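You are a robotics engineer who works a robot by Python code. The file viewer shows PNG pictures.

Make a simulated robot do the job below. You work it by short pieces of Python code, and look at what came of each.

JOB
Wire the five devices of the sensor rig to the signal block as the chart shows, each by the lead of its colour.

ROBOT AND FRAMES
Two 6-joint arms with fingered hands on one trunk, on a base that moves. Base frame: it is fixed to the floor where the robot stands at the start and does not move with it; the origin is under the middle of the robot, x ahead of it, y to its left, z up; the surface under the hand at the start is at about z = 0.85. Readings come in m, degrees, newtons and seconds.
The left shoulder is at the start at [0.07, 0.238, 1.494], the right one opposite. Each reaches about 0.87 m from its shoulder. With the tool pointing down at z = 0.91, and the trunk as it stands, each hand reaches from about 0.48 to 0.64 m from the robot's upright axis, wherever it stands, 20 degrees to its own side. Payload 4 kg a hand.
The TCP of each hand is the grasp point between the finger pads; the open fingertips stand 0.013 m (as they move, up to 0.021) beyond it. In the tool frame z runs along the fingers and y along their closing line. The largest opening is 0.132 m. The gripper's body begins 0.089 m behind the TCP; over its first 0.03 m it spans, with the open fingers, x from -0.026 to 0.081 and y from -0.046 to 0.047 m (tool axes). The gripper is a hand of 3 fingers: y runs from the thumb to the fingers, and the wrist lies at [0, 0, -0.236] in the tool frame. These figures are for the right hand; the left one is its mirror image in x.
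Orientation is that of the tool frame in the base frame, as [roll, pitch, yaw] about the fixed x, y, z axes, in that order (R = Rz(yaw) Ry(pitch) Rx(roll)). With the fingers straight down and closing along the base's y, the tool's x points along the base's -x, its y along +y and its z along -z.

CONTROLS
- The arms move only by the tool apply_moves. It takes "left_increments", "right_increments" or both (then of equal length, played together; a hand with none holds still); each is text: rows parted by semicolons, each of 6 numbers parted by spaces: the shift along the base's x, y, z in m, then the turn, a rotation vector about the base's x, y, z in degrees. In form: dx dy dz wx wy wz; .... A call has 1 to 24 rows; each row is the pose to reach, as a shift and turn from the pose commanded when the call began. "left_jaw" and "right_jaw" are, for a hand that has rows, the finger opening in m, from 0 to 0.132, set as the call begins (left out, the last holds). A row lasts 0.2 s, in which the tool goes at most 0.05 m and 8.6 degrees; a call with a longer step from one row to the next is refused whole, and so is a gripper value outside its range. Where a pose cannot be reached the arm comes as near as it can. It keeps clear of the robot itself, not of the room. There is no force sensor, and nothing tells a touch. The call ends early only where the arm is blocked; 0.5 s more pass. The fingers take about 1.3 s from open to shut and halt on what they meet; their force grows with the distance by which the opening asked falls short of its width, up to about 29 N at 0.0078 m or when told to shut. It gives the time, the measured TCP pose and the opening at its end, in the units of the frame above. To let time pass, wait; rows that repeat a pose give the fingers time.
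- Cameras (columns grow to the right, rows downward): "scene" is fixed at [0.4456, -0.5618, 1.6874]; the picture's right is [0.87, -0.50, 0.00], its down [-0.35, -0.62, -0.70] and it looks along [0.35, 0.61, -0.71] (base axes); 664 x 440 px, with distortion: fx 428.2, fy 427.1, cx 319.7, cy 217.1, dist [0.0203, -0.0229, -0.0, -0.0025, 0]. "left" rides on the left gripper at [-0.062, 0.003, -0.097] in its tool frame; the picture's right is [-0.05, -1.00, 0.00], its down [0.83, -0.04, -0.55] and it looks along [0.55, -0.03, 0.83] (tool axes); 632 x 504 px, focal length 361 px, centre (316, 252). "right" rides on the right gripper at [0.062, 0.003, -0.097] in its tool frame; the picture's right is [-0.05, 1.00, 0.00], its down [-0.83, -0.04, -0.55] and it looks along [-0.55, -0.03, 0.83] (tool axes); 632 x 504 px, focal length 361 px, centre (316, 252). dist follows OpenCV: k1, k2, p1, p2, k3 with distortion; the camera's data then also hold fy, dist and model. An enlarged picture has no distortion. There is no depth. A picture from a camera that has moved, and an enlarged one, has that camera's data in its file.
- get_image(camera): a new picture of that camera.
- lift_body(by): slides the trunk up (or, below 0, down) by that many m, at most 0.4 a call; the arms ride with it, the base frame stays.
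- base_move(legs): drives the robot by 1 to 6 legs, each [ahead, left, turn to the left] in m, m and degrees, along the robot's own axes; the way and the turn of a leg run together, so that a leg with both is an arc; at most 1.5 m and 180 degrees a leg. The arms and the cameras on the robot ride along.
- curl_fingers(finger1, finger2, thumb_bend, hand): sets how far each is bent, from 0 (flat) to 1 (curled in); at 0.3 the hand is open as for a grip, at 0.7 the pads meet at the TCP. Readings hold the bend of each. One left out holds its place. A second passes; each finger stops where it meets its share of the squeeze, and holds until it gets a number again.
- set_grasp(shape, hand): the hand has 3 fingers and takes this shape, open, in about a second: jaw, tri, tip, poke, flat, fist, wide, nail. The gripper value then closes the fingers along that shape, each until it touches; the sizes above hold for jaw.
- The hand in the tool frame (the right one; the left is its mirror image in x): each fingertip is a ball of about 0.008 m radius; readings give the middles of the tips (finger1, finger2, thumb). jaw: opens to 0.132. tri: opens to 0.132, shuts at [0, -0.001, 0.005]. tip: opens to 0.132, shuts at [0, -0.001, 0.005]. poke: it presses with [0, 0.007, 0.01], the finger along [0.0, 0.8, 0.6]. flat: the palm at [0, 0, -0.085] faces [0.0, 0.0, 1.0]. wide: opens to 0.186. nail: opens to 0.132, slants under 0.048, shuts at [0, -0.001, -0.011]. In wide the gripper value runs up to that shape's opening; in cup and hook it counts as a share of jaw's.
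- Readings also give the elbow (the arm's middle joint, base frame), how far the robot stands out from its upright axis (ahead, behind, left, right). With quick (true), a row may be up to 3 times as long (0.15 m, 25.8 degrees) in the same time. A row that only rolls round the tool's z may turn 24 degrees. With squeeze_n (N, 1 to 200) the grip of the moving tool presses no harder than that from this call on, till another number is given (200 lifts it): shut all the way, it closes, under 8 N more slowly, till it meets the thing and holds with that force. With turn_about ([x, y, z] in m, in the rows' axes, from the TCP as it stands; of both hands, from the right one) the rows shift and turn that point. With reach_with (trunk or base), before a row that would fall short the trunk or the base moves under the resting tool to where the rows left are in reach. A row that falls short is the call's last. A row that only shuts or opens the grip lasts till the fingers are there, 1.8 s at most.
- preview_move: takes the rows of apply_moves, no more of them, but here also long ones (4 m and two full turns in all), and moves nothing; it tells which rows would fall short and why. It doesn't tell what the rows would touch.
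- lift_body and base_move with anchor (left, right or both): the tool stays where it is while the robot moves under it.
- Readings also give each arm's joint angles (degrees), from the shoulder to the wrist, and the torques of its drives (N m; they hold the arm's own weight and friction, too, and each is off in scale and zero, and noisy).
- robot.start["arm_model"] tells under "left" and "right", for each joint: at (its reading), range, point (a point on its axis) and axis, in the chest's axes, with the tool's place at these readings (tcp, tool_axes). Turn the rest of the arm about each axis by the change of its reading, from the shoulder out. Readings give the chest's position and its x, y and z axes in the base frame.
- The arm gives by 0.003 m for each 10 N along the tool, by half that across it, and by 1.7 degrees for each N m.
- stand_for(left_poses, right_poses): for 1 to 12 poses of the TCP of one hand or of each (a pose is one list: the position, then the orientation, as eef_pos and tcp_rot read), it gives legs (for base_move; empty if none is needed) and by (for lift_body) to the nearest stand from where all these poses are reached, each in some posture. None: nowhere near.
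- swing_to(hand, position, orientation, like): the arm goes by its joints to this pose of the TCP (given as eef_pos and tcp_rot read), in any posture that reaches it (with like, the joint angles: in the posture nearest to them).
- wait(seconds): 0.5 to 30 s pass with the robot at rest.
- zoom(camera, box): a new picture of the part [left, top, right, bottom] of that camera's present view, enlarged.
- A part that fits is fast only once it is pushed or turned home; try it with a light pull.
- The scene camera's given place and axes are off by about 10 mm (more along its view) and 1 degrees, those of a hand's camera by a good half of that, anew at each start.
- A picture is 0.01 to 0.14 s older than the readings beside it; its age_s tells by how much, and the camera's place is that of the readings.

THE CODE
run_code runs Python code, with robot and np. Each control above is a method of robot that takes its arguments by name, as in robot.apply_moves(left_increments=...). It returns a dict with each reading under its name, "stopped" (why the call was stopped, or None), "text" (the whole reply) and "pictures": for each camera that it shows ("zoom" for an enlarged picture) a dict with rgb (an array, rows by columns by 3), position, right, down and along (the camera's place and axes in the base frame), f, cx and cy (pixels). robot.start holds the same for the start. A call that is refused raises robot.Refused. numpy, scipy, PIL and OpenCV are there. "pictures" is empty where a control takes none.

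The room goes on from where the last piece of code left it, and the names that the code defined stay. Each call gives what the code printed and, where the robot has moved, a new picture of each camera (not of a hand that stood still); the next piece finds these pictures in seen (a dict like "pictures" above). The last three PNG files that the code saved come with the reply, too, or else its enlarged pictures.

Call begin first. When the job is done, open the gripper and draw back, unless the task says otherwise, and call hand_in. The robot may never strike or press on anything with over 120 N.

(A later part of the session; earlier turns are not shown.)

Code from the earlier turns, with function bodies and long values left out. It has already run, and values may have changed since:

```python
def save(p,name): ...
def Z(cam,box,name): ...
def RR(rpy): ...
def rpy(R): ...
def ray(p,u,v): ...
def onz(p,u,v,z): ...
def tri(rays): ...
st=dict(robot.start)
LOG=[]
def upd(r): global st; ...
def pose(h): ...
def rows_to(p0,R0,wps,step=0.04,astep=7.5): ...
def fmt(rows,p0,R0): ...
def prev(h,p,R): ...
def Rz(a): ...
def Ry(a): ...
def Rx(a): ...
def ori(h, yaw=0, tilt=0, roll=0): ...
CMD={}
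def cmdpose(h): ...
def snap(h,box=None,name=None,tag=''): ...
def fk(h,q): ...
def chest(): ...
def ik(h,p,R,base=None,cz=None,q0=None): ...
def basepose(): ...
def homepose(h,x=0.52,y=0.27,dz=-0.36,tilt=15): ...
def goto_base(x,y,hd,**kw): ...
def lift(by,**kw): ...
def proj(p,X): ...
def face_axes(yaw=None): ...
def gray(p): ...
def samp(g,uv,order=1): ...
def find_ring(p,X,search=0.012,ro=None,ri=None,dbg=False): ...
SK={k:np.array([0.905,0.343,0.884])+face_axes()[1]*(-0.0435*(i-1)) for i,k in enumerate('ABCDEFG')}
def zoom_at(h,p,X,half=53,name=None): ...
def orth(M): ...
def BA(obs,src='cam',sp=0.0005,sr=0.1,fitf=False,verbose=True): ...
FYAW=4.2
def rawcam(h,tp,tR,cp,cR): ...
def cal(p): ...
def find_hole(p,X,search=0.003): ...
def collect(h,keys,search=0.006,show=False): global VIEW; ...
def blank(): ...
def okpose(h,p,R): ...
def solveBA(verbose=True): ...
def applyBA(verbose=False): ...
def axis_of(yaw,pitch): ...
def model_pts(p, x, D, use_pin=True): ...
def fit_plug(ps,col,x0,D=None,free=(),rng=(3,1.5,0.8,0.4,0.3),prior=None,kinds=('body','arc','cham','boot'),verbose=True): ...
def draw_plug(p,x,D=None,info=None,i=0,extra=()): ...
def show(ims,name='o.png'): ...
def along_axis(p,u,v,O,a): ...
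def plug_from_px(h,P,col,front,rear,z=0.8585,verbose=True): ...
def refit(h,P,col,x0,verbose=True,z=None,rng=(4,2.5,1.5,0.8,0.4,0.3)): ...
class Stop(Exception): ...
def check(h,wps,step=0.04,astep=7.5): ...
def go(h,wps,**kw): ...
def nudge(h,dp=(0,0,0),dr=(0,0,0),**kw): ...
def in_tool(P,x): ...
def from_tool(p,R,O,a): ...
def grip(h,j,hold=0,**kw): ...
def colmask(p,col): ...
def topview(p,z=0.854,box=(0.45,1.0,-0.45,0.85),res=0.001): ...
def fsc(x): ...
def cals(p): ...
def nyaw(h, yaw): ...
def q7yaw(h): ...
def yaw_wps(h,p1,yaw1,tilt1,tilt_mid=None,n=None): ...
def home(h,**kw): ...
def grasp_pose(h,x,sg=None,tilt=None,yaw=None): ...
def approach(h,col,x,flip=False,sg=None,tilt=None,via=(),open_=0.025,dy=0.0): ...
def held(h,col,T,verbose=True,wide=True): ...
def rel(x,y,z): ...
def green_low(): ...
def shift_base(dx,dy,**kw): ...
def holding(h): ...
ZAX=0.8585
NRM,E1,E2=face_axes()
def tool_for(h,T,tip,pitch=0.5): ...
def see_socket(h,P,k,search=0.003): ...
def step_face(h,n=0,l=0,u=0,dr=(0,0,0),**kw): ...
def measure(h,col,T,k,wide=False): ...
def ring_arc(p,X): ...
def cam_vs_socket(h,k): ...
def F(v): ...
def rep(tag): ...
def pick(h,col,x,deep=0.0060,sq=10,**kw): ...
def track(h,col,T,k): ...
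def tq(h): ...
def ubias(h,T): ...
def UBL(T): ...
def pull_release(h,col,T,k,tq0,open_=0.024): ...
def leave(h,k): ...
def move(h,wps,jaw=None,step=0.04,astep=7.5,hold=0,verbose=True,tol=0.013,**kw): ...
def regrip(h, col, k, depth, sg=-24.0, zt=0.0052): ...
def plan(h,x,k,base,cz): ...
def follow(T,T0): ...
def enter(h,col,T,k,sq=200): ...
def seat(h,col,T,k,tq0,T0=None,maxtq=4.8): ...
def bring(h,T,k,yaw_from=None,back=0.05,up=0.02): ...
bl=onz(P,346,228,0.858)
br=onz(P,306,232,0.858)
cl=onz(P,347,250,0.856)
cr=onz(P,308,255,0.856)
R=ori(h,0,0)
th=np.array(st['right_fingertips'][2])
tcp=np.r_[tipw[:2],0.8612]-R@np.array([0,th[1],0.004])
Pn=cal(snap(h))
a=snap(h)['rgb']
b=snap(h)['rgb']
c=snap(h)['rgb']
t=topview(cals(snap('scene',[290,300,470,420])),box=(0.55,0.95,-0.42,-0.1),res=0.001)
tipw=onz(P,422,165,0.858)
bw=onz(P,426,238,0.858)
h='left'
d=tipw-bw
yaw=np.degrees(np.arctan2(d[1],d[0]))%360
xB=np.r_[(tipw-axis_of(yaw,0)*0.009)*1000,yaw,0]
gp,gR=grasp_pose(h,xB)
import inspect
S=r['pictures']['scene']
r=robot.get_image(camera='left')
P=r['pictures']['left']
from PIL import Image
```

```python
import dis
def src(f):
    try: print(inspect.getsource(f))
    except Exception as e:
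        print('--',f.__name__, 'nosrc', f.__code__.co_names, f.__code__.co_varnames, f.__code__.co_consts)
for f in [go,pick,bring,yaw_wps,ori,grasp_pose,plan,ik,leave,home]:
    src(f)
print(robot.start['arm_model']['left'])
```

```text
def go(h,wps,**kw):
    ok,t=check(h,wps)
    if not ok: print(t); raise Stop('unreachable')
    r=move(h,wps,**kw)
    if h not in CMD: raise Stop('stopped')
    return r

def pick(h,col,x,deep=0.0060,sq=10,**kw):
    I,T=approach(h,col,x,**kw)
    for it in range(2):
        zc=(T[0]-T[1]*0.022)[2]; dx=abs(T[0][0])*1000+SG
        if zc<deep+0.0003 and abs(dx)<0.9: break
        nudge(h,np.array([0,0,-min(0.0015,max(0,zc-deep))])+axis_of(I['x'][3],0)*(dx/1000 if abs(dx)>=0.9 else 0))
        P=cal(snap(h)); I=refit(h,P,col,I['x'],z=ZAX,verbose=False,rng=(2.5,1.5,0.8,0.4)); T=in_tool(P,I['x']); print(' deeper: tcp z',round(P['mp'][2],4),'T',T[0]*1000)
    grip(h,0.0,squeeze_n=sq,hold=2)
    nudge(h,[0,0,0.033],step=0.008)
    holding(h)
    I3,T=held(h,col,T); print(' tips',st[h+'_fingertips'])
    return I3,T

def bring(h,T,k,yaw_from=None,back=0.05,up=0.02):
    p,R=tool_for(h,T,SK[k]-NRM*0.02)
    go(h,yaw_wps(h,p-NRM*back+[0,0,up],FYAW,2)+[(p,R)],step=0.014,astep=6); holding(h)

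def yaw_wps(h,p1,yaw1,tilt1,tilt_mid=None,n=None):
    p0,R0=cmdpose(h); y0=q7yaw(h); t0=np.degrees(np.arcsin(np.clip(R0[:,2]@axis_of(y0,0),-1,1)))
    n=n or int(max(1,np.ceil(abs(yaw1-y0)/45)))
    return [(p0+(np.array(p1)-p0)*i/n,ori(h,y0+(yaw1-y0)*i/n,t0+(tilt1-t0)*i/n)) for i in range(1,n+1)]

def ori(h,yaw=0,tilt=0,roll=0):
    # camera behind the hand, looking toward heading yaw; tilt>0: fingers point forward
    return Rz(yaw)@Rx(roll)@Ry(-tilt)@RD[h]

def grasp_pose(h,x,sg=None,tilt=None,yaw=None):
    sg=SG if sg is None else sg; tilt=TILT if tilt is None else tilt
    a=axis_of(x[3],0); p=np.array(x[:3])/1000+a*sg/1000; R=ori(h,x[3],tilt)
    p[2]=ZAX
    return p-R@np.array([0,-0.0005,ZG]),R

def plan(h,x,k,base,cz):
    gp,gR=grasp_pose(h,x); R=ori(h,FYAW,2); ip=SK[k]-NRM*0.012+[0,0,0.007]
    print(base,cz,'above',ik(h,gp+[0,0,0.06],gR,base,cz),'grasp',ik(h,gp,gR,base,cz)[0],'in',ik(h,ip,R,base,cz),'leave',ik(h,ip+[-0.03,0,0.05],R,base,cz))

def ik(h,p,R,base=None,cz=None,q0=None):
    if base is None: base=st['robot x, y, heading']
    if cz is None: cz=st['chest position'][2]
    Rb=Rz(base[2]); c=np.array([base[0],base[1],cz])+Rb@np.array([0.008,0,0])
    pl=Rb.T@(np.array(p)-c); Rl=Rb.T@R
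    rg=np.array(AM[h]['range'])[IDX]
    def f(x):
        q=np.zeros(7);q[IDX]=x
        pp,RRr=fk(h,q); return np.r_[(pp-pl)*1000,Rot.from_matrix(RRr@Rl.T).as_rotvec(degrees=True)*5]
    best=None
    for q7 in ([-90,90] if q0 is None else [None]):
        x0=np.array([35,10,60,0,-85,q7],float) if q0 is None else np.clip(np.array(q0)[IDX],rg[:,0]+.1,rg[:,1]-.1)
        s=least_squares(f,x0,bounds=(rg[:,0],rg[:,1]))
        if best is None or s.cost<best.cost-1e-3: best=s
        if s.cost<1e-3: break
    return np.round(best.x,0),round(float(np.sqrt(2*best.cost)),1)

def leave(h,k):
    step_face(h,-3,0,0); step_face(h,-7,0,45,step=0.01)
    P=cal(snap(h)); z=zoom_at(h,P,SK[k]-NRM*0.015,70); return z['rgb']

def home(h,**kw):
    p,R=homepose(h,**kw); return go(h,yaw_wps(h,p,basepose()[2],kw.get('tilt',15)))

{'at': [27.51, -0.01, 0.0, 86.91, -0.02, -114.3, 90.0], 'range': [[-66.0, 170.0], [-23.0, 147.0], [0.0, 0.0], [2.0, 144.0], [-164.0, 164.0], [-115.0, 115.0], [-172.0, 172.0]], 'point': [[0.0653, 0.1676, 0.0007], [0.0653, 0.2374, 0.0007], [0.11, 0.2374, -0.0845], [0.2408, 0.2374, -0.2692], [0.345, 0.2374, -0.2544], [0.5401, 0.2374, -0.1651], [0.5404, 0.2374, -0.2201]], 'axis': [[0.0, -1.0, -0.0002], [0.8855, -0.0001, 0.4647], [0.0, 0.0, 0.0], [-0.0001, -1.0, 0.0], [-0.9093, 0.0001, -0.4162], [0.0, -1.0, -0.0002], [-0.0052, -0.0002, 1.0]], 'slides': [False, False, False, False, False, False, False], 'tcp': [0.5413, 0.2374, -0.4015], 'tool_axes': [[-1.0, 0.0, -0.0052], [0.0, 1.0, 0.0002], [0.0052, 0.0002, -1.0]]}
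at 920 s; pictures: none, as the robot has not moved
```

```python
S=cals(snap('scene'))
f=onz(S,297,362.5,ZAX); r_=onz(S,316,360,ZAX); print(f,r_,np.degrees(np.arctan2(*(f-r_)[1::-1])))
f2=onz(S,324.5,353.5,ZAX); r2=onz(S,337,343,ZAX); print(f2,r2)
xg=np.r_[f*1000,np.degrees(np.arctan2(*(f-r_)[1::-1])),0]
for b,cz in [((0.142,-0.285,-18.1),1.43),((0.10,-0.285,-18.1),1.43),((0.08,-0.30,-10),1.43),((0.08,-0.30,-10),1.40),((0.08,-0.35,0),1.40)]:
    gp,gR=grasp_pose('left',xg); print(b,cz,ik('left',gp+[0,0,0.1],gR,b,cz),ik('left',gp+[0,0,0.2],gR,b,cz),ik('left',gp,gR,b,cz))
R=ori('left',FYAW,2); ip=SK['B']-NRM*0.012+[0,0,0.007]
for b,cz in [((0.24,0.06,4),1.33),((0.24,0.10,4),1.33),((0.25,0.08,4),1.33),((0.24,0.15,-8),1.35)]:
    print(b,cz,ik('left',ip,R,b,cz),ik('left',ip+[-0.1,0,0.05],R,b,cz))
z=snap('scene',[280,310,450,390]); show([z['rgb']])
print(pose('right'))
```

```text
[ 0.5992 -0.1865  0.8585] [ 0.6354 -0.2007  0.8585] 158.52136597316004
[ 0.6575 -0.1969  0.8585] [ 0.692  -0.1892  0.8585]
(0.142, -0.285, -18.1) 1.43 (array([   5.,   -1.,  106.,   -1., -113.,   86.]), 0.0) (array([   3.,  -13.,  120.,  -20., -115.,   77.]), 63.2) (array([  3.,  -1.,  91.,  -1., -95.,  87.]), 0.0)
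(0.1, -0.285, -18.1) 1.43 (array([  12.,    2.,   98.,    2., -112.,   87.]), 0.0) (array([  12.,    5.,  109.,    7., -115.,   89.]), 57.4) (array([ 10.,   1.,  82.,   1., -94.,  86.]), 0.0)
(0.08, -0.3, -10) 1.43 (array([  20.,   -6.,   86.,   -7., -108.,   79.]), 0.0) (array([  23.,   -9.,   96.,  -12., -115.,   77.]), 40.7) (array([ 19.,  -5.,  69.,  -5., -90.,  80.]), 0.0)
(0.08, -0.3, -10) 1.4 (array([  21.,   -7.,   90.,   -7., -113.,   78.]), 0.0) (array([  23.,  -12.,   99.,  -17., -115.,   75.]), 60.5) (array([ 19.,  -5.,  75.,  -6., -96.,  80.]), 0.0)
(0.08, -0.35, 0) 1.4 (array([  26.,  -12.,   81.,  -12., -110.,   70.]), 0.0) (array([  29.,  -17.,   89.,  -19., -115.,   68.]), 43.0) (array([ 25., -10.,  65., -10., -92.,  73.]), 0.0)
(0.24, 0.06, 4) 1.33 (array([ 54.,   0.,  35.,   0., -87., -90.]), 0.0) (array([  32.,    1.,   83.,    1., -114.,  -90.]), 0.0)
(0.24, 0.1, 4) 1.33 (array([ 54.,  -4.,  36.,  -2., -88., -87.]), 0.0) (array([  32.,   -5.,   84.,   -5., -114.,  -89.]), 0.0)
(0.25, 0.08, 4) 1.33 (array([ 50.,  -2.,  43.,  -1., -91., -88.]), 0.0) (array([  30.,   -2.,   87.,   -2., -115.,  -90.]), 0.0)
(0.24, 0.15, -8) 1.35 (array([ 39.,   5.,  58.,   4., -96., -80.]), 0.0) (array([  22.,    5.,   95.,    5., -115.,  -77.]), 1.0)
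(array([ 0.5495, -0.7017,  1.0704]), array([[-0.919 ,  0.3111,  0.2423],
       [ 0.3004,  0.9504, -0.081 ],
       [-0.2554, -0.0017, -0.9668]]))
at 920 s; pictures: o.png
```

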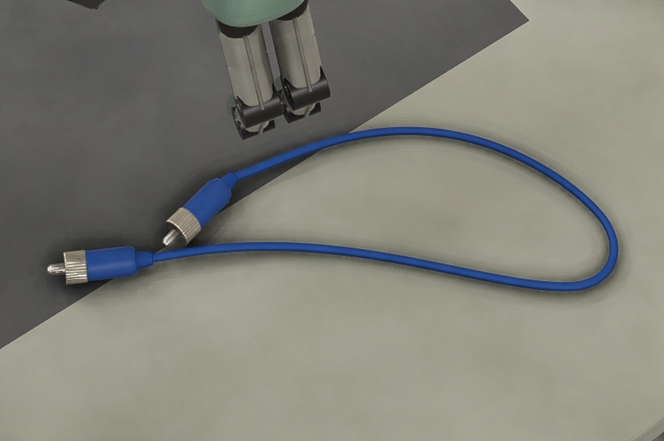

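```python
h='left'; col='blue'; k='B'
gp,gR=grasp_pose(h,xg)
p0,_=cmdpose(h); pm=(p0+gp+[0,0,0.085])/2
go(h,yaw_wps(h,pm,75,0),jaw=0.025)
go(h,yaw_wps(h,gp+[0,0,0.07],xg[3],2))
P=cal(snap(h)); I=refit(h,P,col,xg,z=ZAX); print(I['x'],I['inl'])
show([I['im'],P['rgb']])
```

```text
left at [ 0.6602 -0.1952  0.9653] err mm [-1.8 -1.5  0.3] open 0.0255 q [10.1, 1.3, 0.0, 100.6, 1.4, -110.6, 3.1]
left at [ 0.6185 -0.1946  0.9353] err mm [-2.5 -0.1  0.3] open 0.0255 q [3.3, -1.5, 0.0, 103.0, -1.6, -108.2, 86.3]
plug [ 597.04 -187.26  859.76  158.25    1.45] sd [0.06 0.04 0.21 0.07 0.41] inl [84] of [91] med [0.017] {}
[ 597.0444 -187.2557  859.7603  158.2468    1.4467] [84]
at 926 s; pictures: scene, left, o.png
```

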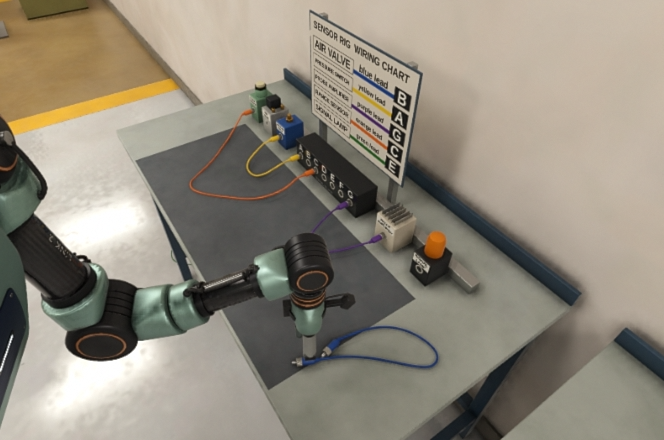

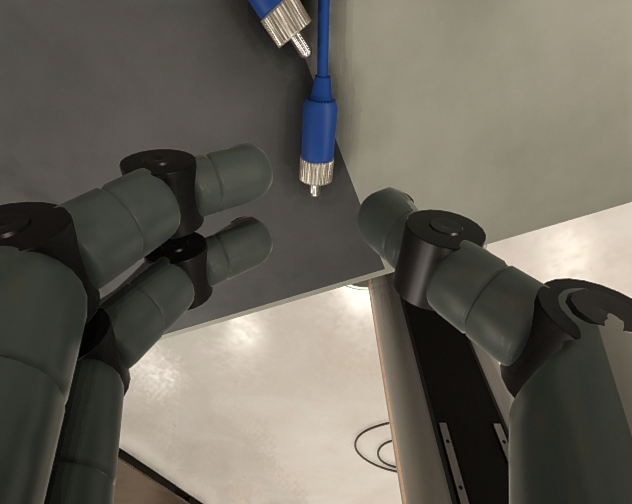

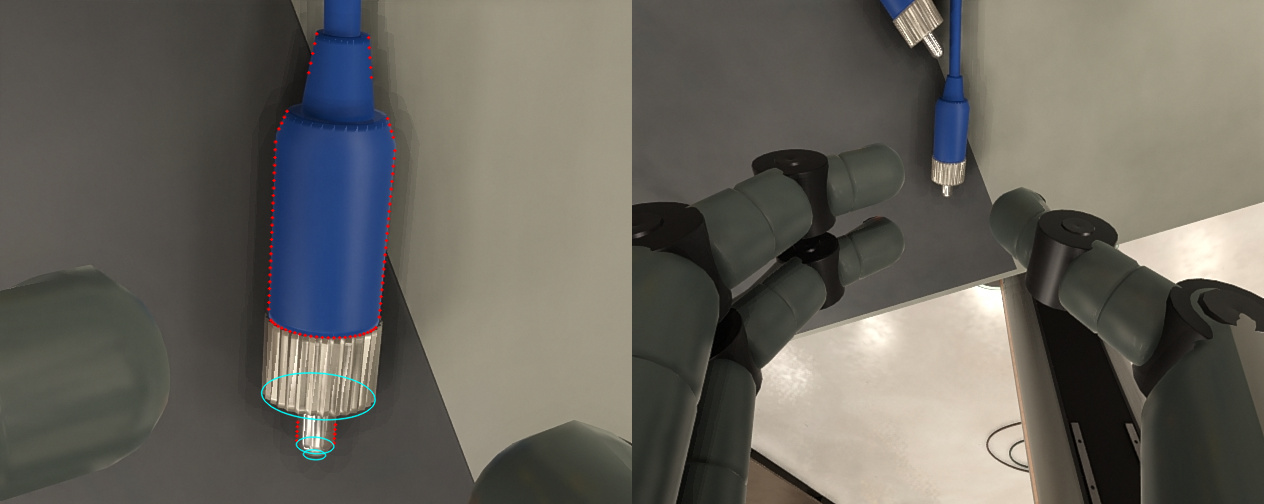

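```python
I,T=pick(h,col,I['x'],sq=12,open_=0.023)
show([I['im'],I['P']['rgb']])
```

```text
plug [ 596.65 -187.55  858.92  158.18    1.46] sd [0.05 0.04 0.2  0.07 0.48] inl [81] of [91] med [0.018] {}
plug [ 596.34 -188.17  859.69  158.24    2.05] sd [0.06 0.03 0.19 0.07 0.47] inl [80] of [91] med [0.022] {}
plug [ 596.9  -187.64  859.1   158.1     2.23] sd [0.05 0.03 0.16 0.06 0.42] inl [79] of [91] med [0.021] {}
tcp [ 0.6192 -0.197   0.8644] in tool [24.0203  0.3671  6.1018] [ 1.     -0.0015 -0.0034] 0.0248
 deeper: tcp z 0.8651 T [22.6348  0.3332  6.4125]
 deeper: tcp z 0.865 T [22.6135  0.3323  6.2365]
plug [ 596.37 -187.79  893.42  159.47    2.3 ] sd [0.11 0.11 0.27 0.18 0.89] inl [46] of [52] med [0.025] {}
  in tool [22.658  -0.8901  6.2562] [ 0.9997 -0.0253 -0.0049] open 0.0124
 tips [[-0.0116, 0.0129, 0.0049], [0.0126, 0.0127, 0.0049], [-0.0002, -0.0139, 0.0032]]
at 933 s; pictures: scene, left, o.png
```

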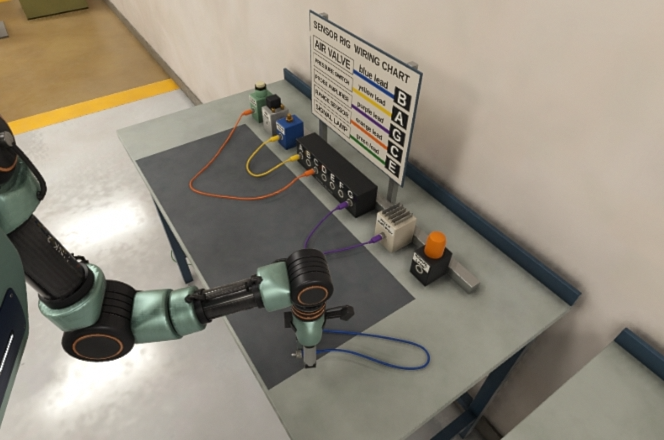

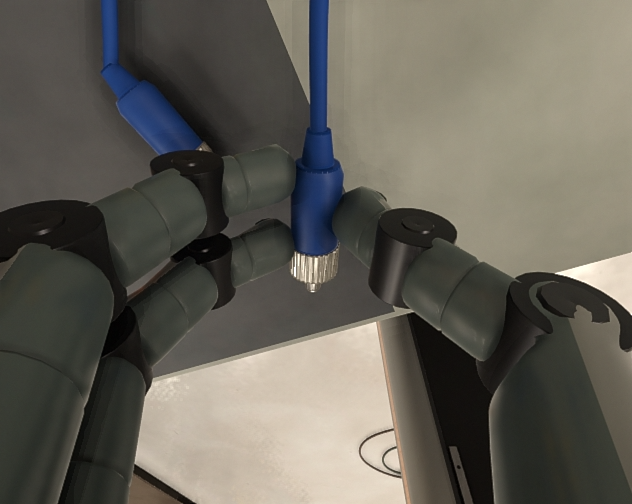

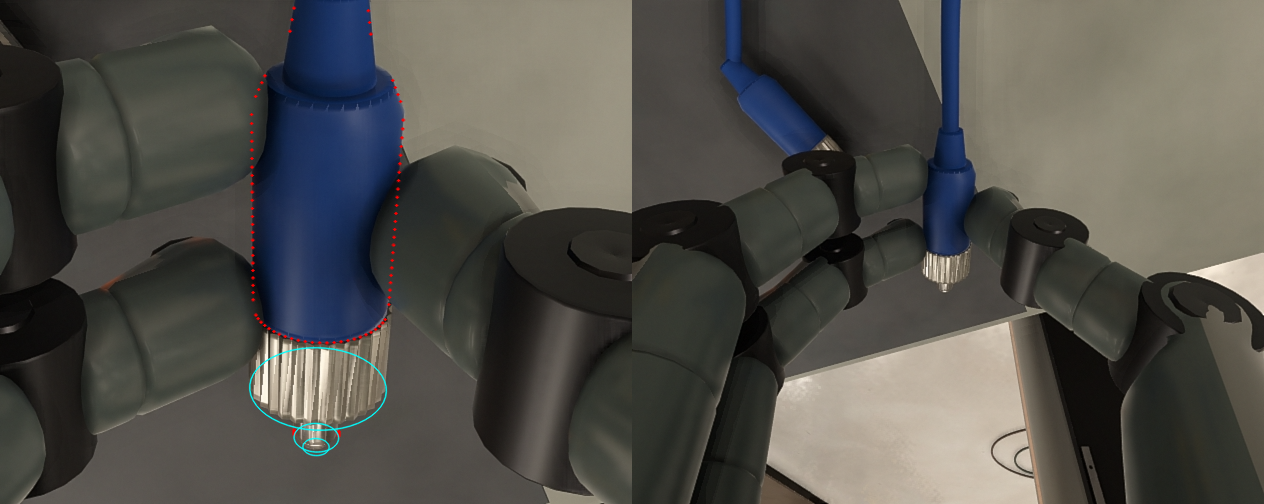

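```python
go(h,yaw_wps(h,[0.655,-0.17,0.965],85,2),step=0.014,astep=6); holding(h)
S1=snap('scene',[200,200,500,400])
go(h,yaw_wps(h,[0.68,-0.12,1.03],4,14),step=0.014,astep=6); holding(h)
S2=snap('scene',[200,200,500,400])
go(h,[(np.array([0.68,-0.06,1.17]),ori(h,4,35))],step=0.016,astep=6); holding(h)
S3=snap('scene',[200,200,500,400])
I,T=held(h,col,T)
show([S1['rgb'],S2['rgb'],S3['rgb']])
```

```text
left at [ 0.654  -0.1697  0.9649] err mm [-1.   0.3 -0.1] open 0.0125 q [8.2, 4.0, 0.0, 102.9, 2.1, -111.7, 13.5]
left at [ 0.6798 -0.121   1.029 ] err mm [-0.2 -1.  -1. ] open 0.0125 q [3.6, 17.8, 0.0, 117.9, 13.0, -107.8, -61.4]
left at [ 0.6802 -0.0608  1.1686] err mm [ 0.2 -0.8 -1.4] open 0.0125 q [-8.0, 70.6, 0.0, 141.6, 38.9, -87.5, -21.3]
plug [ 701.71  -58.35 1176.39    5.42   35.2 ] sd [0.19 0.05 0.26 0.11 0.89] inl [41] of [47] med [0.027] {}
  in tool [22.7015 -0.8286  6.4146] [ 0.9998 -0.0164 -0.0111] open 0.0125
at 944 s; pictures: scene, left, o.png
```

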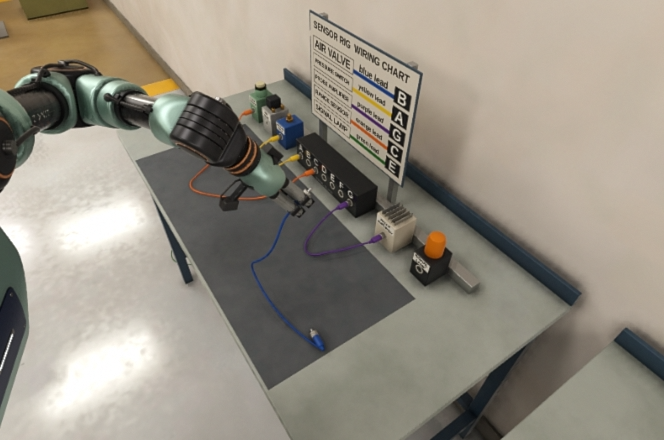

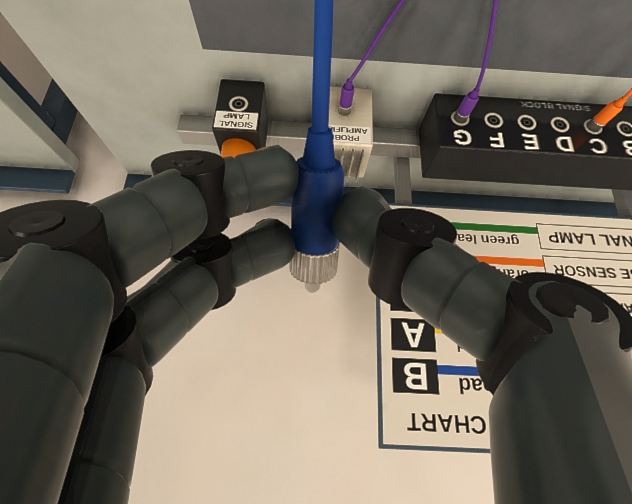

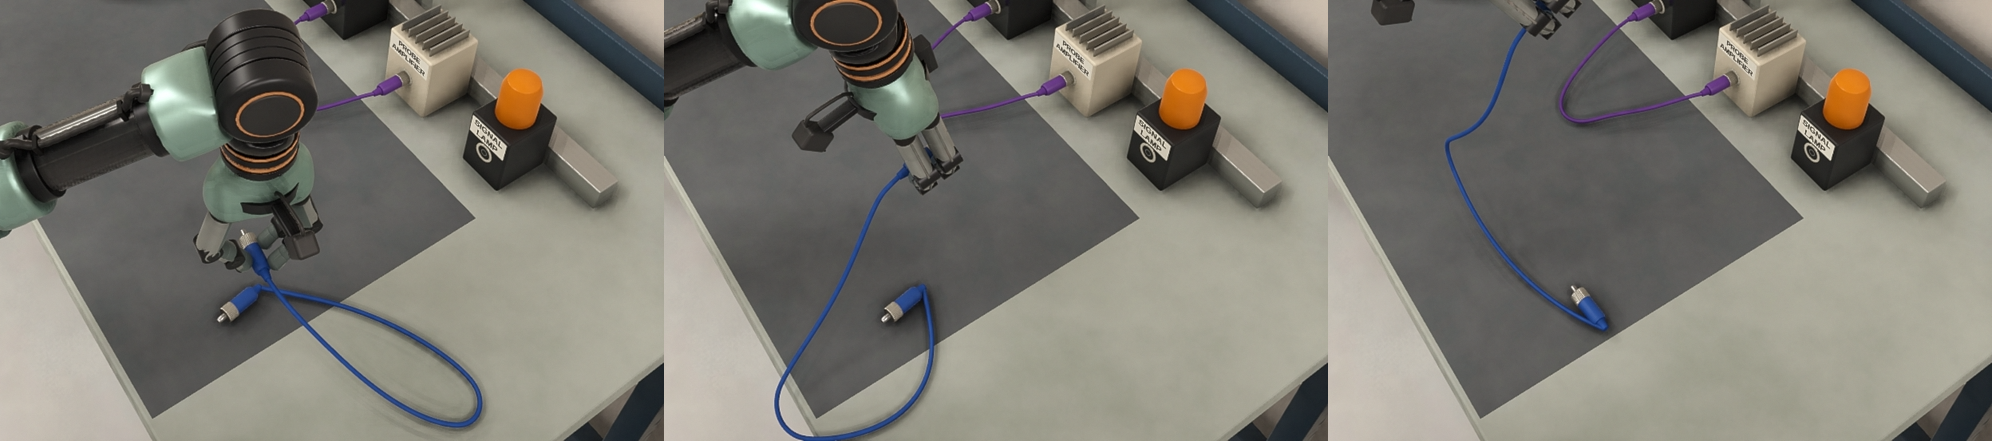

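```python
r=upd(robot.base_move(legs=[[0,0,22.1]],anchor='left')); CMD.clear(); print(r['stopped'],basepose(),pose(h)[0],st[h+'_joint angles']); holding(h)
goto_base(0.142,0.09,4); holding(h)
S1=snap('scene',[120,120,420,320])
print(pose(h)[0],st[h+'_joint angles'])
I,T=held(h,col,T)
show([S1['rgb']])
```

```text
None [ 0.1472 -0.2831 -2.    ] [ 0.6771 -0.0575  1.1698] [14.4, -3.9, 0.0, 129.6, -7.5, -108.9, -88.8]
base None [0.136, 0.0832, 5.1] [0.1381, 0.0821, 1.43]
[0.6374 0.3685 1.1705] [14.4, -3.9, 0.0, 129.6, -7.5, -108.9, -88.8]
plug [ 660.66  373.79 1177.96   11.34   37.04] sd [0.21 0.08 0.28 0.15 1.01] inl [42] of [49] med [0.029] {}
  in tool [23.3494 -0.0304  7.0949] [ 0.9992 -0.0037 -0.0394] open 0.0118
at 953 s; pictures: scene, right, left, o.png
```

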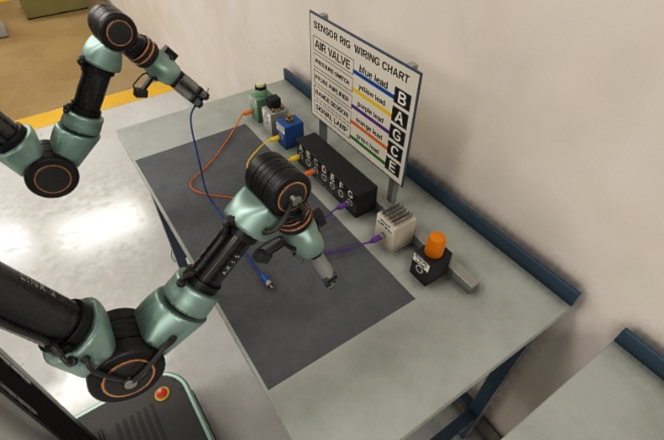

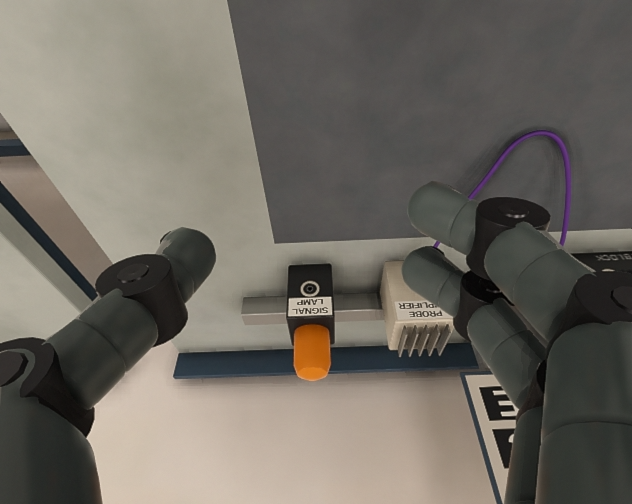

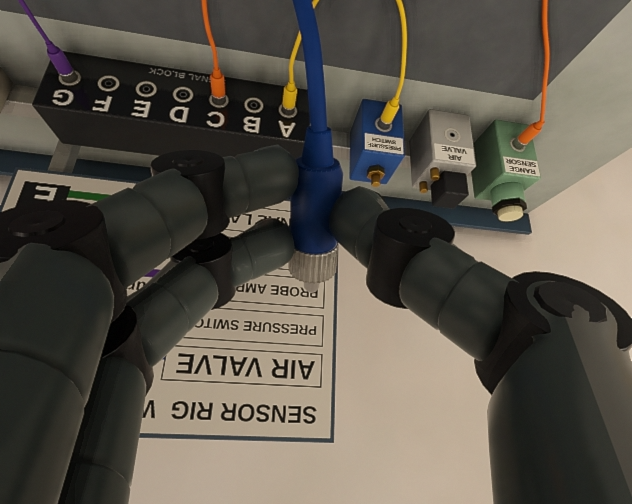

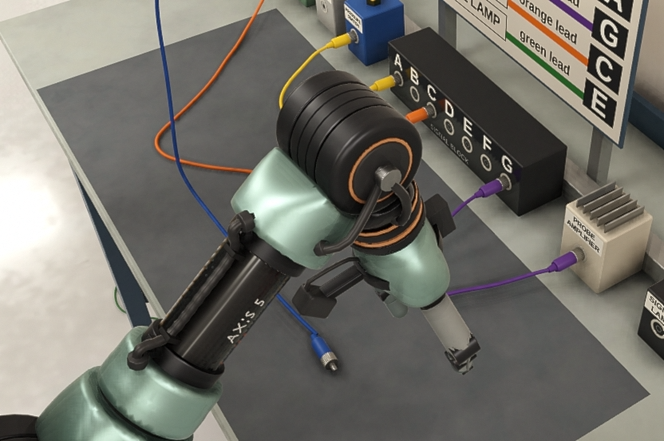

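```python
go(h,[(np.array([0.675,0.352,1.075]),ori(h,4,18))],step=0.016,astep=6); holding(h)
goto_base(0.243,0.075,4); holding(h)
lift(-0.10); holding(h)
I,T=held(h,col,T)
bring(h,T,k,back=0.02,up=0.02)
I,T=measure(h,col,T,k,wide=True)
P=snap(h)
show([I['im'],P['rgb']])
```

```text
left at [0.6746 0.3523 1.0739] err mm [-0.4  0.3 -1.1] open 0.0116 q [20.3, -3.0, 0.0, 105.4, -2.6, -107.4, -91.7]
base None [0.2443, 0.0785, 3.9] [0.2482, 0.0757, 1.4284]
lift None [0.2473, 0.0761, 1.3299]
plug [810.7  338.38 974.99   4.62  20.65] sd [0.16 0.05 0.32 0.13 0.9 ] inl [42] of [48] med [0.023] {}
  in tool [22.8672 -0.8851  6.5051] [ 0.9988 -0.028  -0.0404] open 0.0116
left at [0.8604 0.3416 0.8974] err mm [ 3.4  0.3 -0.7] open 0.0116 q [45.4, -1.5, 0.0, 51.6, -0.9, -98.7, -90.4]
hole-tip n,l,u [17.39 -1.41  2.61] ring yaw,pitch [ 0.4 -0. ] inl [41] T [22.9 -1.   6.7] | hole-SK [-0.1 -0.9  0.8] r 3.25 69 | ring (np.float64(9.741), 84)
at 963 s; pictures: scene, right, left, o.png
```

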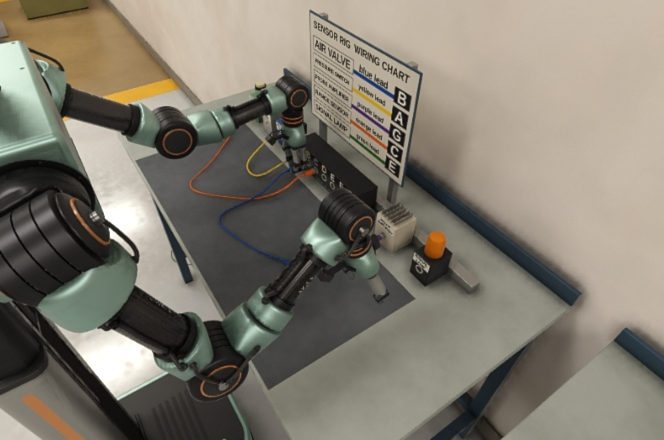

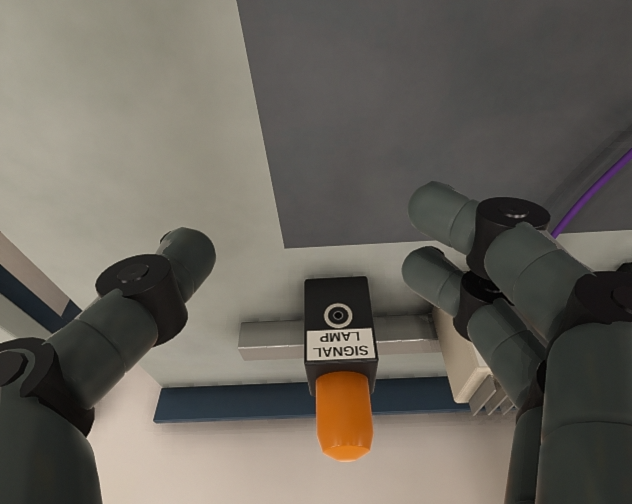

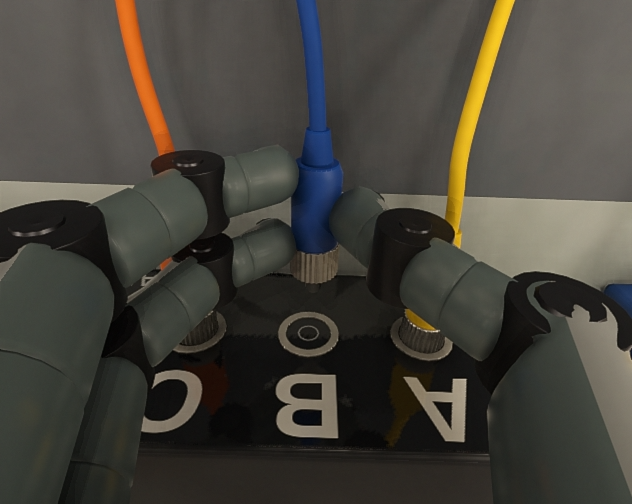

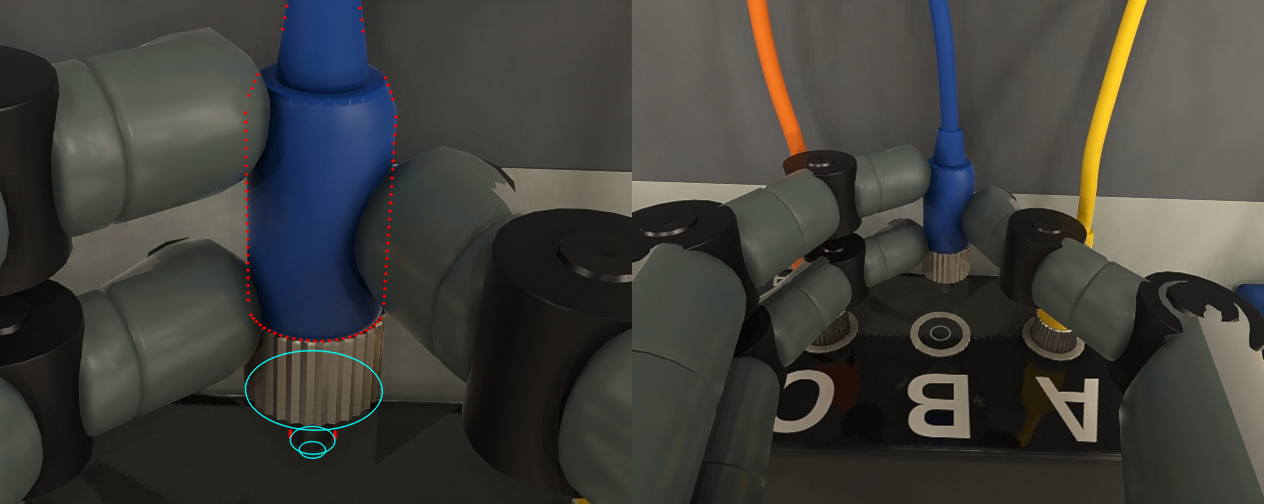

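```python
z0=snap('scene',[265,125,335,195])
ok,T,ims,tq0,T0=enter(h,col,T,k)
z1=snap('scene',[265,125,335,195])
print(ok)
show([z0['rgb'],z1['rgb'],ims[-1]])
```

```text
hole-tip n,l,u [18.28 -2.17  1.27] ring yaw,pitch [0.9 2. ] inl [39] T [22.9 -1.5  6. ] | hole-SK [-0.2 -1.4  0.9] r 3.25 68 | ring (np.float64(9.764), 80)
hole-tip n,l,u [6.64 0.3  0.78] ring yaw,pitch [0.8 1. ] inl [38] T [23.  -1.5  6.6] | hole-SK [-0.1 -0.4  0.9] r 3.24 69 | ring (np.float64(9.74), 77)
t 965.5 read n,l,u [3.75 1.79 0.64] image n0,l 4.25 0.88 yaw,pitch [0.9 0.5] inl [41] T [23.  -1.5  6.8] lag [-0.7  0.7  2.7] tq [18.58, -0.21, -0.05, 6.0, 0.12, -0.02]
  u est 1.08
t 966.1 read n,l,u [ 1.07  0.66 -1.24] image n0,l 0.99 0.33 yaw,pitch [0.9 0.5] inl [40] T [23.  -1.5  6.7] lag [-0.7  0.3  1.6] tq [18.58, 0.38, -0.02, 6.13, 0.14, -0.12]
t 966.6 read n,l,u [-1.34  0.62 -1.49] image n0,l -1.65 0.09 yaw,pitch [0.8 0.4] inl [42] T [23.  -1.5  6.8] lag [-1.6  0.2  1.2] tq [18.95, -0.58, -0.04, 5.6, 0.06, -0.04]
t 967.3 read n,l,u [-1.68  1.39 -1.17] image n0,l -2.06 0.09 yaw,pitch [0.6 0.4] inl [1] T [23.1 -1.8  6.8] lag [-0.4  1.2  1.5] tq [19.0, 0.38, 0.02, 5.73, 0.17, -0.01]
Traceback (most recent call last):
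  File "code111", line 3, in <module>
    ok,T,ims,tq0,T0=enter(h,col,T,k)
                    ~~~~~^^^^^^^^^^^
  File "code84", line 22, in enter
    step_face(h,n,np.clip(l*0.8,-1.2,1.2),u); holding(h); I,T=track(h,col,T,k); ims.append(I['sock']); n=1.5; l=0; u=follow(T,T0)
                                              ~~~~~~~^^^
  File "code57", line 3, in holding
    if st[h+'_opening']<0.004: raise Stop('lost the plug')
                               ^^^^^^^^^^^^^^^^^^^^^^^^^^^
Stop: lost the plug
at 969 s; pictures: scene, left, 1857_zoom.png, 1860_zoom.png, 1861_zoom.png
```

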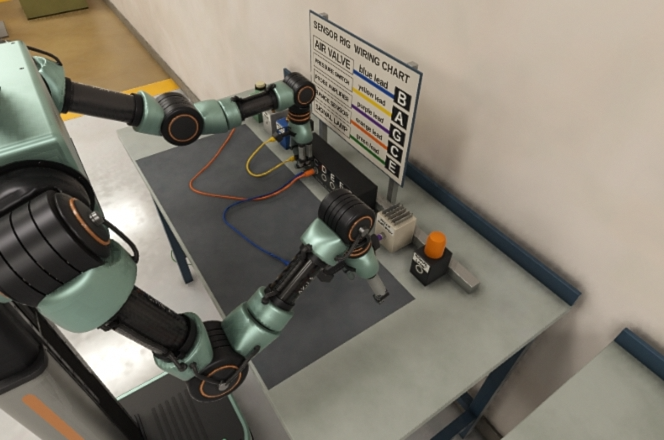

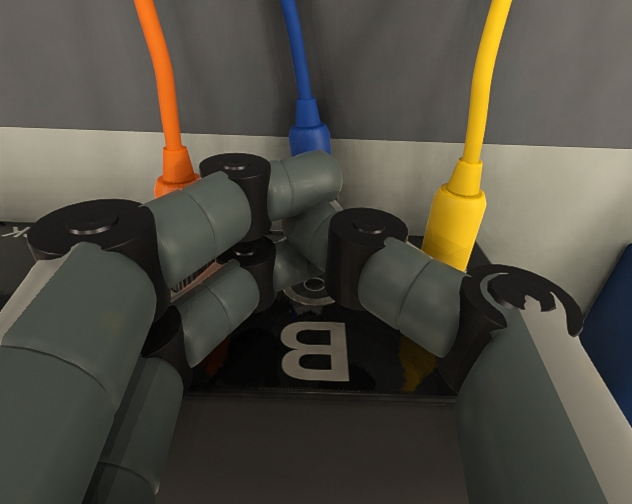

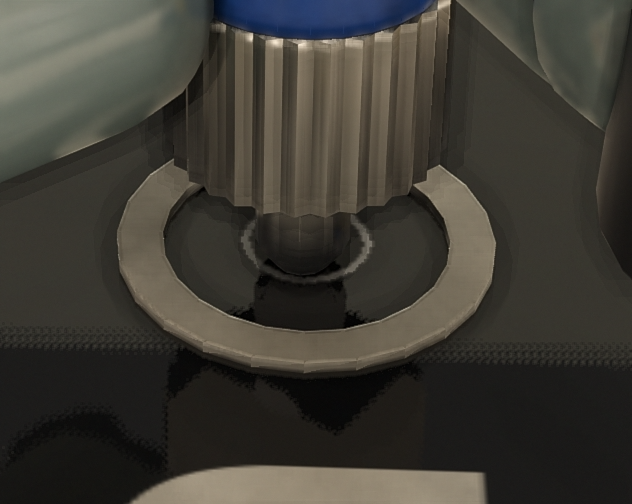

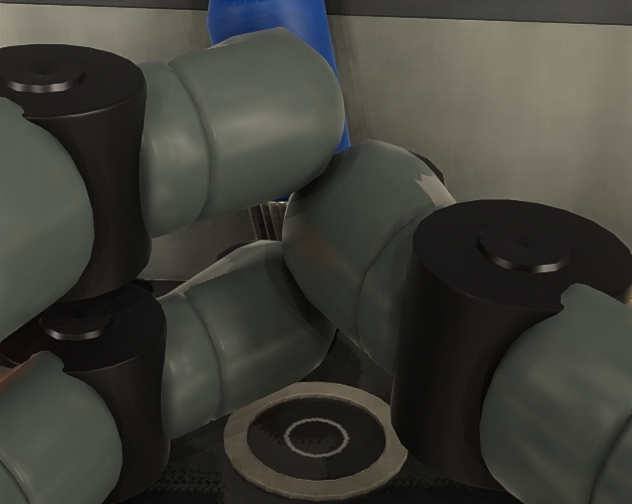

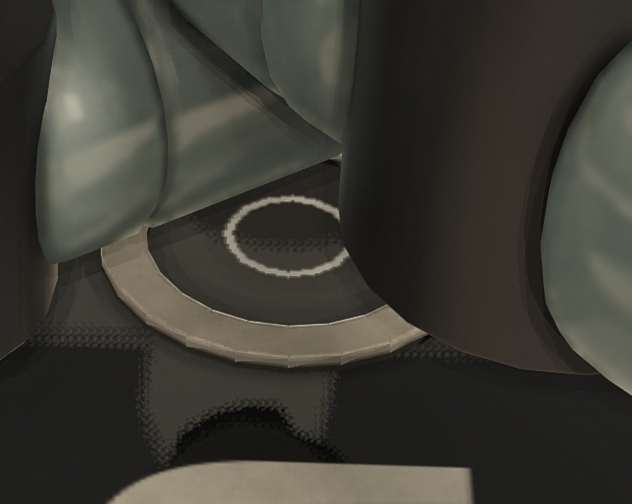

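```python
step_face(h,-4,0,0); step_face(h,-8,0,45,step=0.012)
grip(h,0.023,squeeze_n=12)
P=cal(snap(h))
p,R=cmdpose(h); go(h,[(p-NRM*0.03+[0,0,0.02],ori(h,4,12))])
P2=cal(snap(h))
goto_base(0.12,0.02,4); lift(0.10)
home(h)
S=cals(snap('scene')); z=snap('scene',[170,110,410,320])
show([P['rgb'],P2['rgb'],z['rgb']])
```

```text
left at [0.8384 0.34   0.9656] err mm [ 0.7  1.3 -0.6] open 0.0228 q [32.6, -2.1, 0.0, 85.7, -1.7, -106.3, -89.7]
base None [0.114, 0.0194, 3.3] [0.1198, 0.0177, 1.3303]
lift None [0.1192, 0.0175, 1.4303]
left at [0.6196 0.3202 1.0717] err mm [1.9 1.3 1.4] open 0.0228 q [16.4, 8.2, 0.0, 111.1, 9.0, -112.2, -87.3]
at 978 s; pictures: scene, right, left, o.png
```

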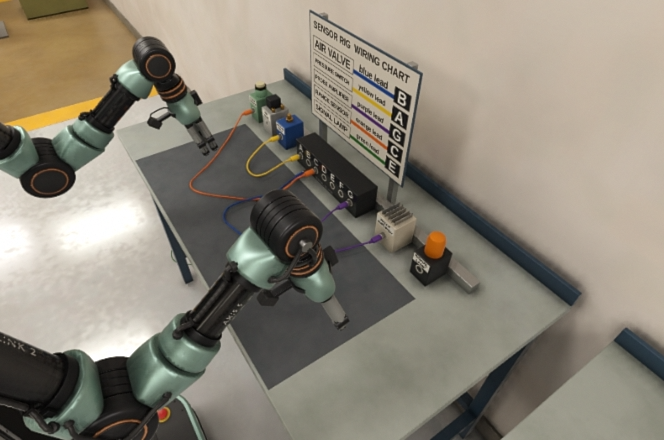

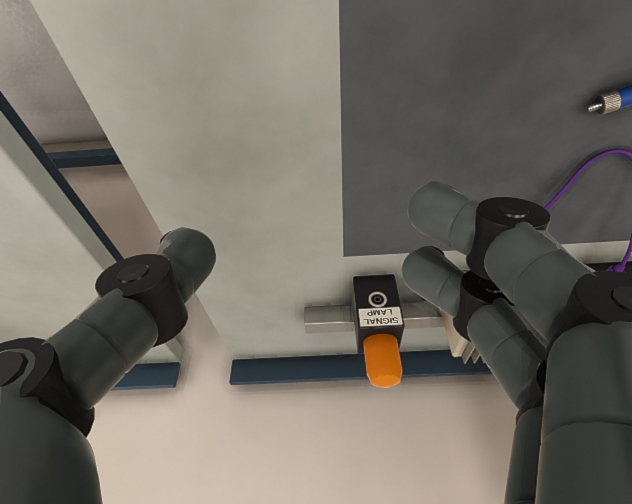

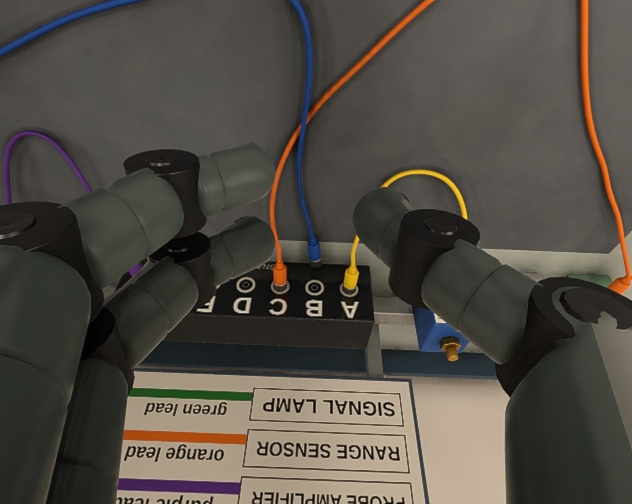

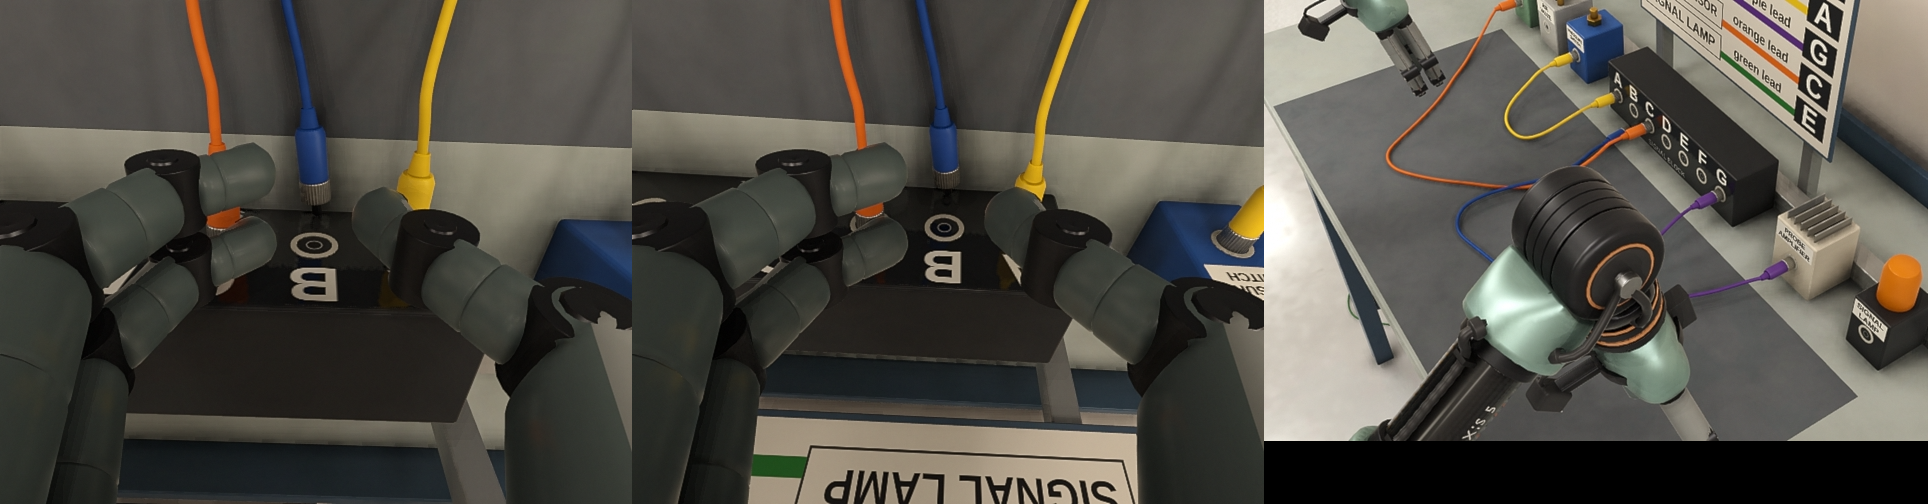

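```python
ims=[LOG[i]['rgb'] for i in (1848,1852,1854,1856,1858,1859) if i<len(LOG)]
print([ (i,LOG[i]['f']) for i in range(1845,1862)])
show(ims[:3],'a.png'); show(ims[3:],'b.png')
PR=cal(snap('right'))
f=onz(PR,602,105,ZAX); r_=onz(PR,630,97,ZAX); print(f,r_,np.degrees(np.arctan2(*(f-r_)[1::-1])))
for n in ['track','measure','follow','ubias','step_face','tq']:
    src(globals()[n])
```

```text
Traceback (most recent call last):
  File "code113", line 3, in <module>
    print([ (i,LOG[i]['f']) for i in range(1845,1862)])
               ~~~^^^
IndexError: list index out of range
at 978 s; pictures: none, as the robot has not moved
```

```python
n=len(LOG); print([(i,LOG[i]['cam'],round(LOG[i]['f'])) for i in range(n-30,n)])
PR=cal(snap('right'))
f=onz(PR,602,105,ZAX); r_=onz(PR,630,97,ZAX); print(f,r_,np.degrees(np.arctan2(*(f-r_)[1::-1])))
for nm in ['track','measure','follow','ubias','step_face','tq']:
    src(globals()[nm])
```

```text
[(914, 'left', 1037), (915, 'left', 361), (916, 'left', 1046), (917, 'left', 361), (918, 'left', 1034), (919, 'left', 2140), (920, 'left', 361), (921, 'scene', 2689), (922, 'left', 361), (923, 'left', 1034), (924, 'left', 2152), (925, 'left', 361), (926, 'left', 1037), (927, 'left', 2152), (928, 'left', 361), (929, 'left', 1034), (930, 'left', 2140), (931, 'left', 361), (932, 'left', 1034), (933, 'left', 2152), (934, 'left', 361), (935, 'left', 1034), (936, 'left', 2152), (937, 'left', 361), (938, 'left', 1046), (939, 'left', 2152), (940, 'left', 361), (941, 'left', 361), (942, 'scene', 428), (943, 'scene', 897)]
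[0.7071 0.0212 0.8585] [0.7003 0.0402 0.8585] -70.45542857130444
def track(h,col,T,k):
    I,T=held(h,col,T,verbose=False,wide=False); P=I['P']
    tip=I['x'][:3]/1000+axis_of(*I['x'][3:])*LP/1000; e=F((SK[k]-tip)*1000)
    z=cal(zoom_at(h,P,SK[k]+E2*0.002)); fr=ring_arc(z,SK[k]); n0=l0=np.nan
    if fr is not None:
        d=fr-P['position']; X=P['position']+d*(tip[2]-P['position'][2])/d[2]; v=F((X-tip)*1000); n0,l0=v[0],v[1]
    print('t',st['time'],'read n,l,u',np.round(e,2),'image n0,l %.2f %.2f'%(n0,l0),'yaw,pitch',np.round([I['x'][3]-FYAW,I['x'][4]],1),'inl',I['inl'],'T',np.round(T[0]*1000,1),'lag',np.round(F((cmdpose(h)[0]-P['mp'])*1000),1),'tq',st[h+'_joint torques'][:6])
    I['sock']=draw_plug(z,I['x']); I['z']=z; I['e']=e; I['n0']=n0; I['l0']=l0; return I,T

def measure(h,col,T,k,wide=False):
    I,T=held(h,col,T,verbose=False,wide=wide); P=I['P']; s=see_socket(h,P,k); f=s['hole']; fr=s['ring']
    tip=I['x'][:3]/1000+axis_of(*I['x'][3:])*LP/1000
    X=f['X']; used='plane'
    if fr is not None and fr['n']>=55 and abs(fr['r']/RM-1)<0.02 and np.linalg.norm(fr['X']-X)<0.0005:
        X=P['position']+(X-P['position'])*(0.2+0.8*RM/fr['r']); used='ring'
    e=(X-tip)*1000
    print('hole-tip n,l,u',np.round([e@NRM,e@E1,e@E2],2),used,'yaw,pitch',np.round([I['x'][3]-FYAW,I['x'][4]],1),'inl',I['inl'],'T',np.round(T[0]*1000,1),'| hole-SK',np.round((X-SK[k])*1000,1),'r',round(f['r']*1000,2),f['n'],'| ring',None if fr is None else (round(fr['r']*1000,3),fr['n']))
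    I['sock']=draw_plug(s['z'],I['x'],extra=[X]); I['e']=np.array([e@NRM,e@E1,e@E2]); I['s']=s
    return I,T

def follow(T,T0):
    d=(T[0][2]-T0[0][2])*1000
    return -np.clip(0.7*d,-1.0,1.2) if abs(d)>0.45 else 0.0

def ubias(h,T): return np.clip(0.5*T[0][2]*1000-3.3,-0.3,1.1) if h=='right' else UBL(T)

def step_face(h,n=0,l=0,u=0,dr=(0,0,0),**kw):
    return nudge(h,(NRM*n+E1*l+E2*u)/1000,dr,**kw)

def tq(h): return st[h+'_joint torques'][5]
at 978 s; pictures: none, as the robot has not moved
```

```python
show([LOG[i]['rgb'] for i in (918,923,926)],'a.png'); show([LOG[i]['rgb'] for i in (929,932,935)],'b.png'); show([LOG[i]['rgb'] for i in (930,933,936)],'c.png')
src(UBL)
```

```text
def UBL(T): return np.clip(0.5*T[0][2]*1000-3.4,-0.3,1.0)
at 978 s; pictures: a.png, b.png, c.png
```

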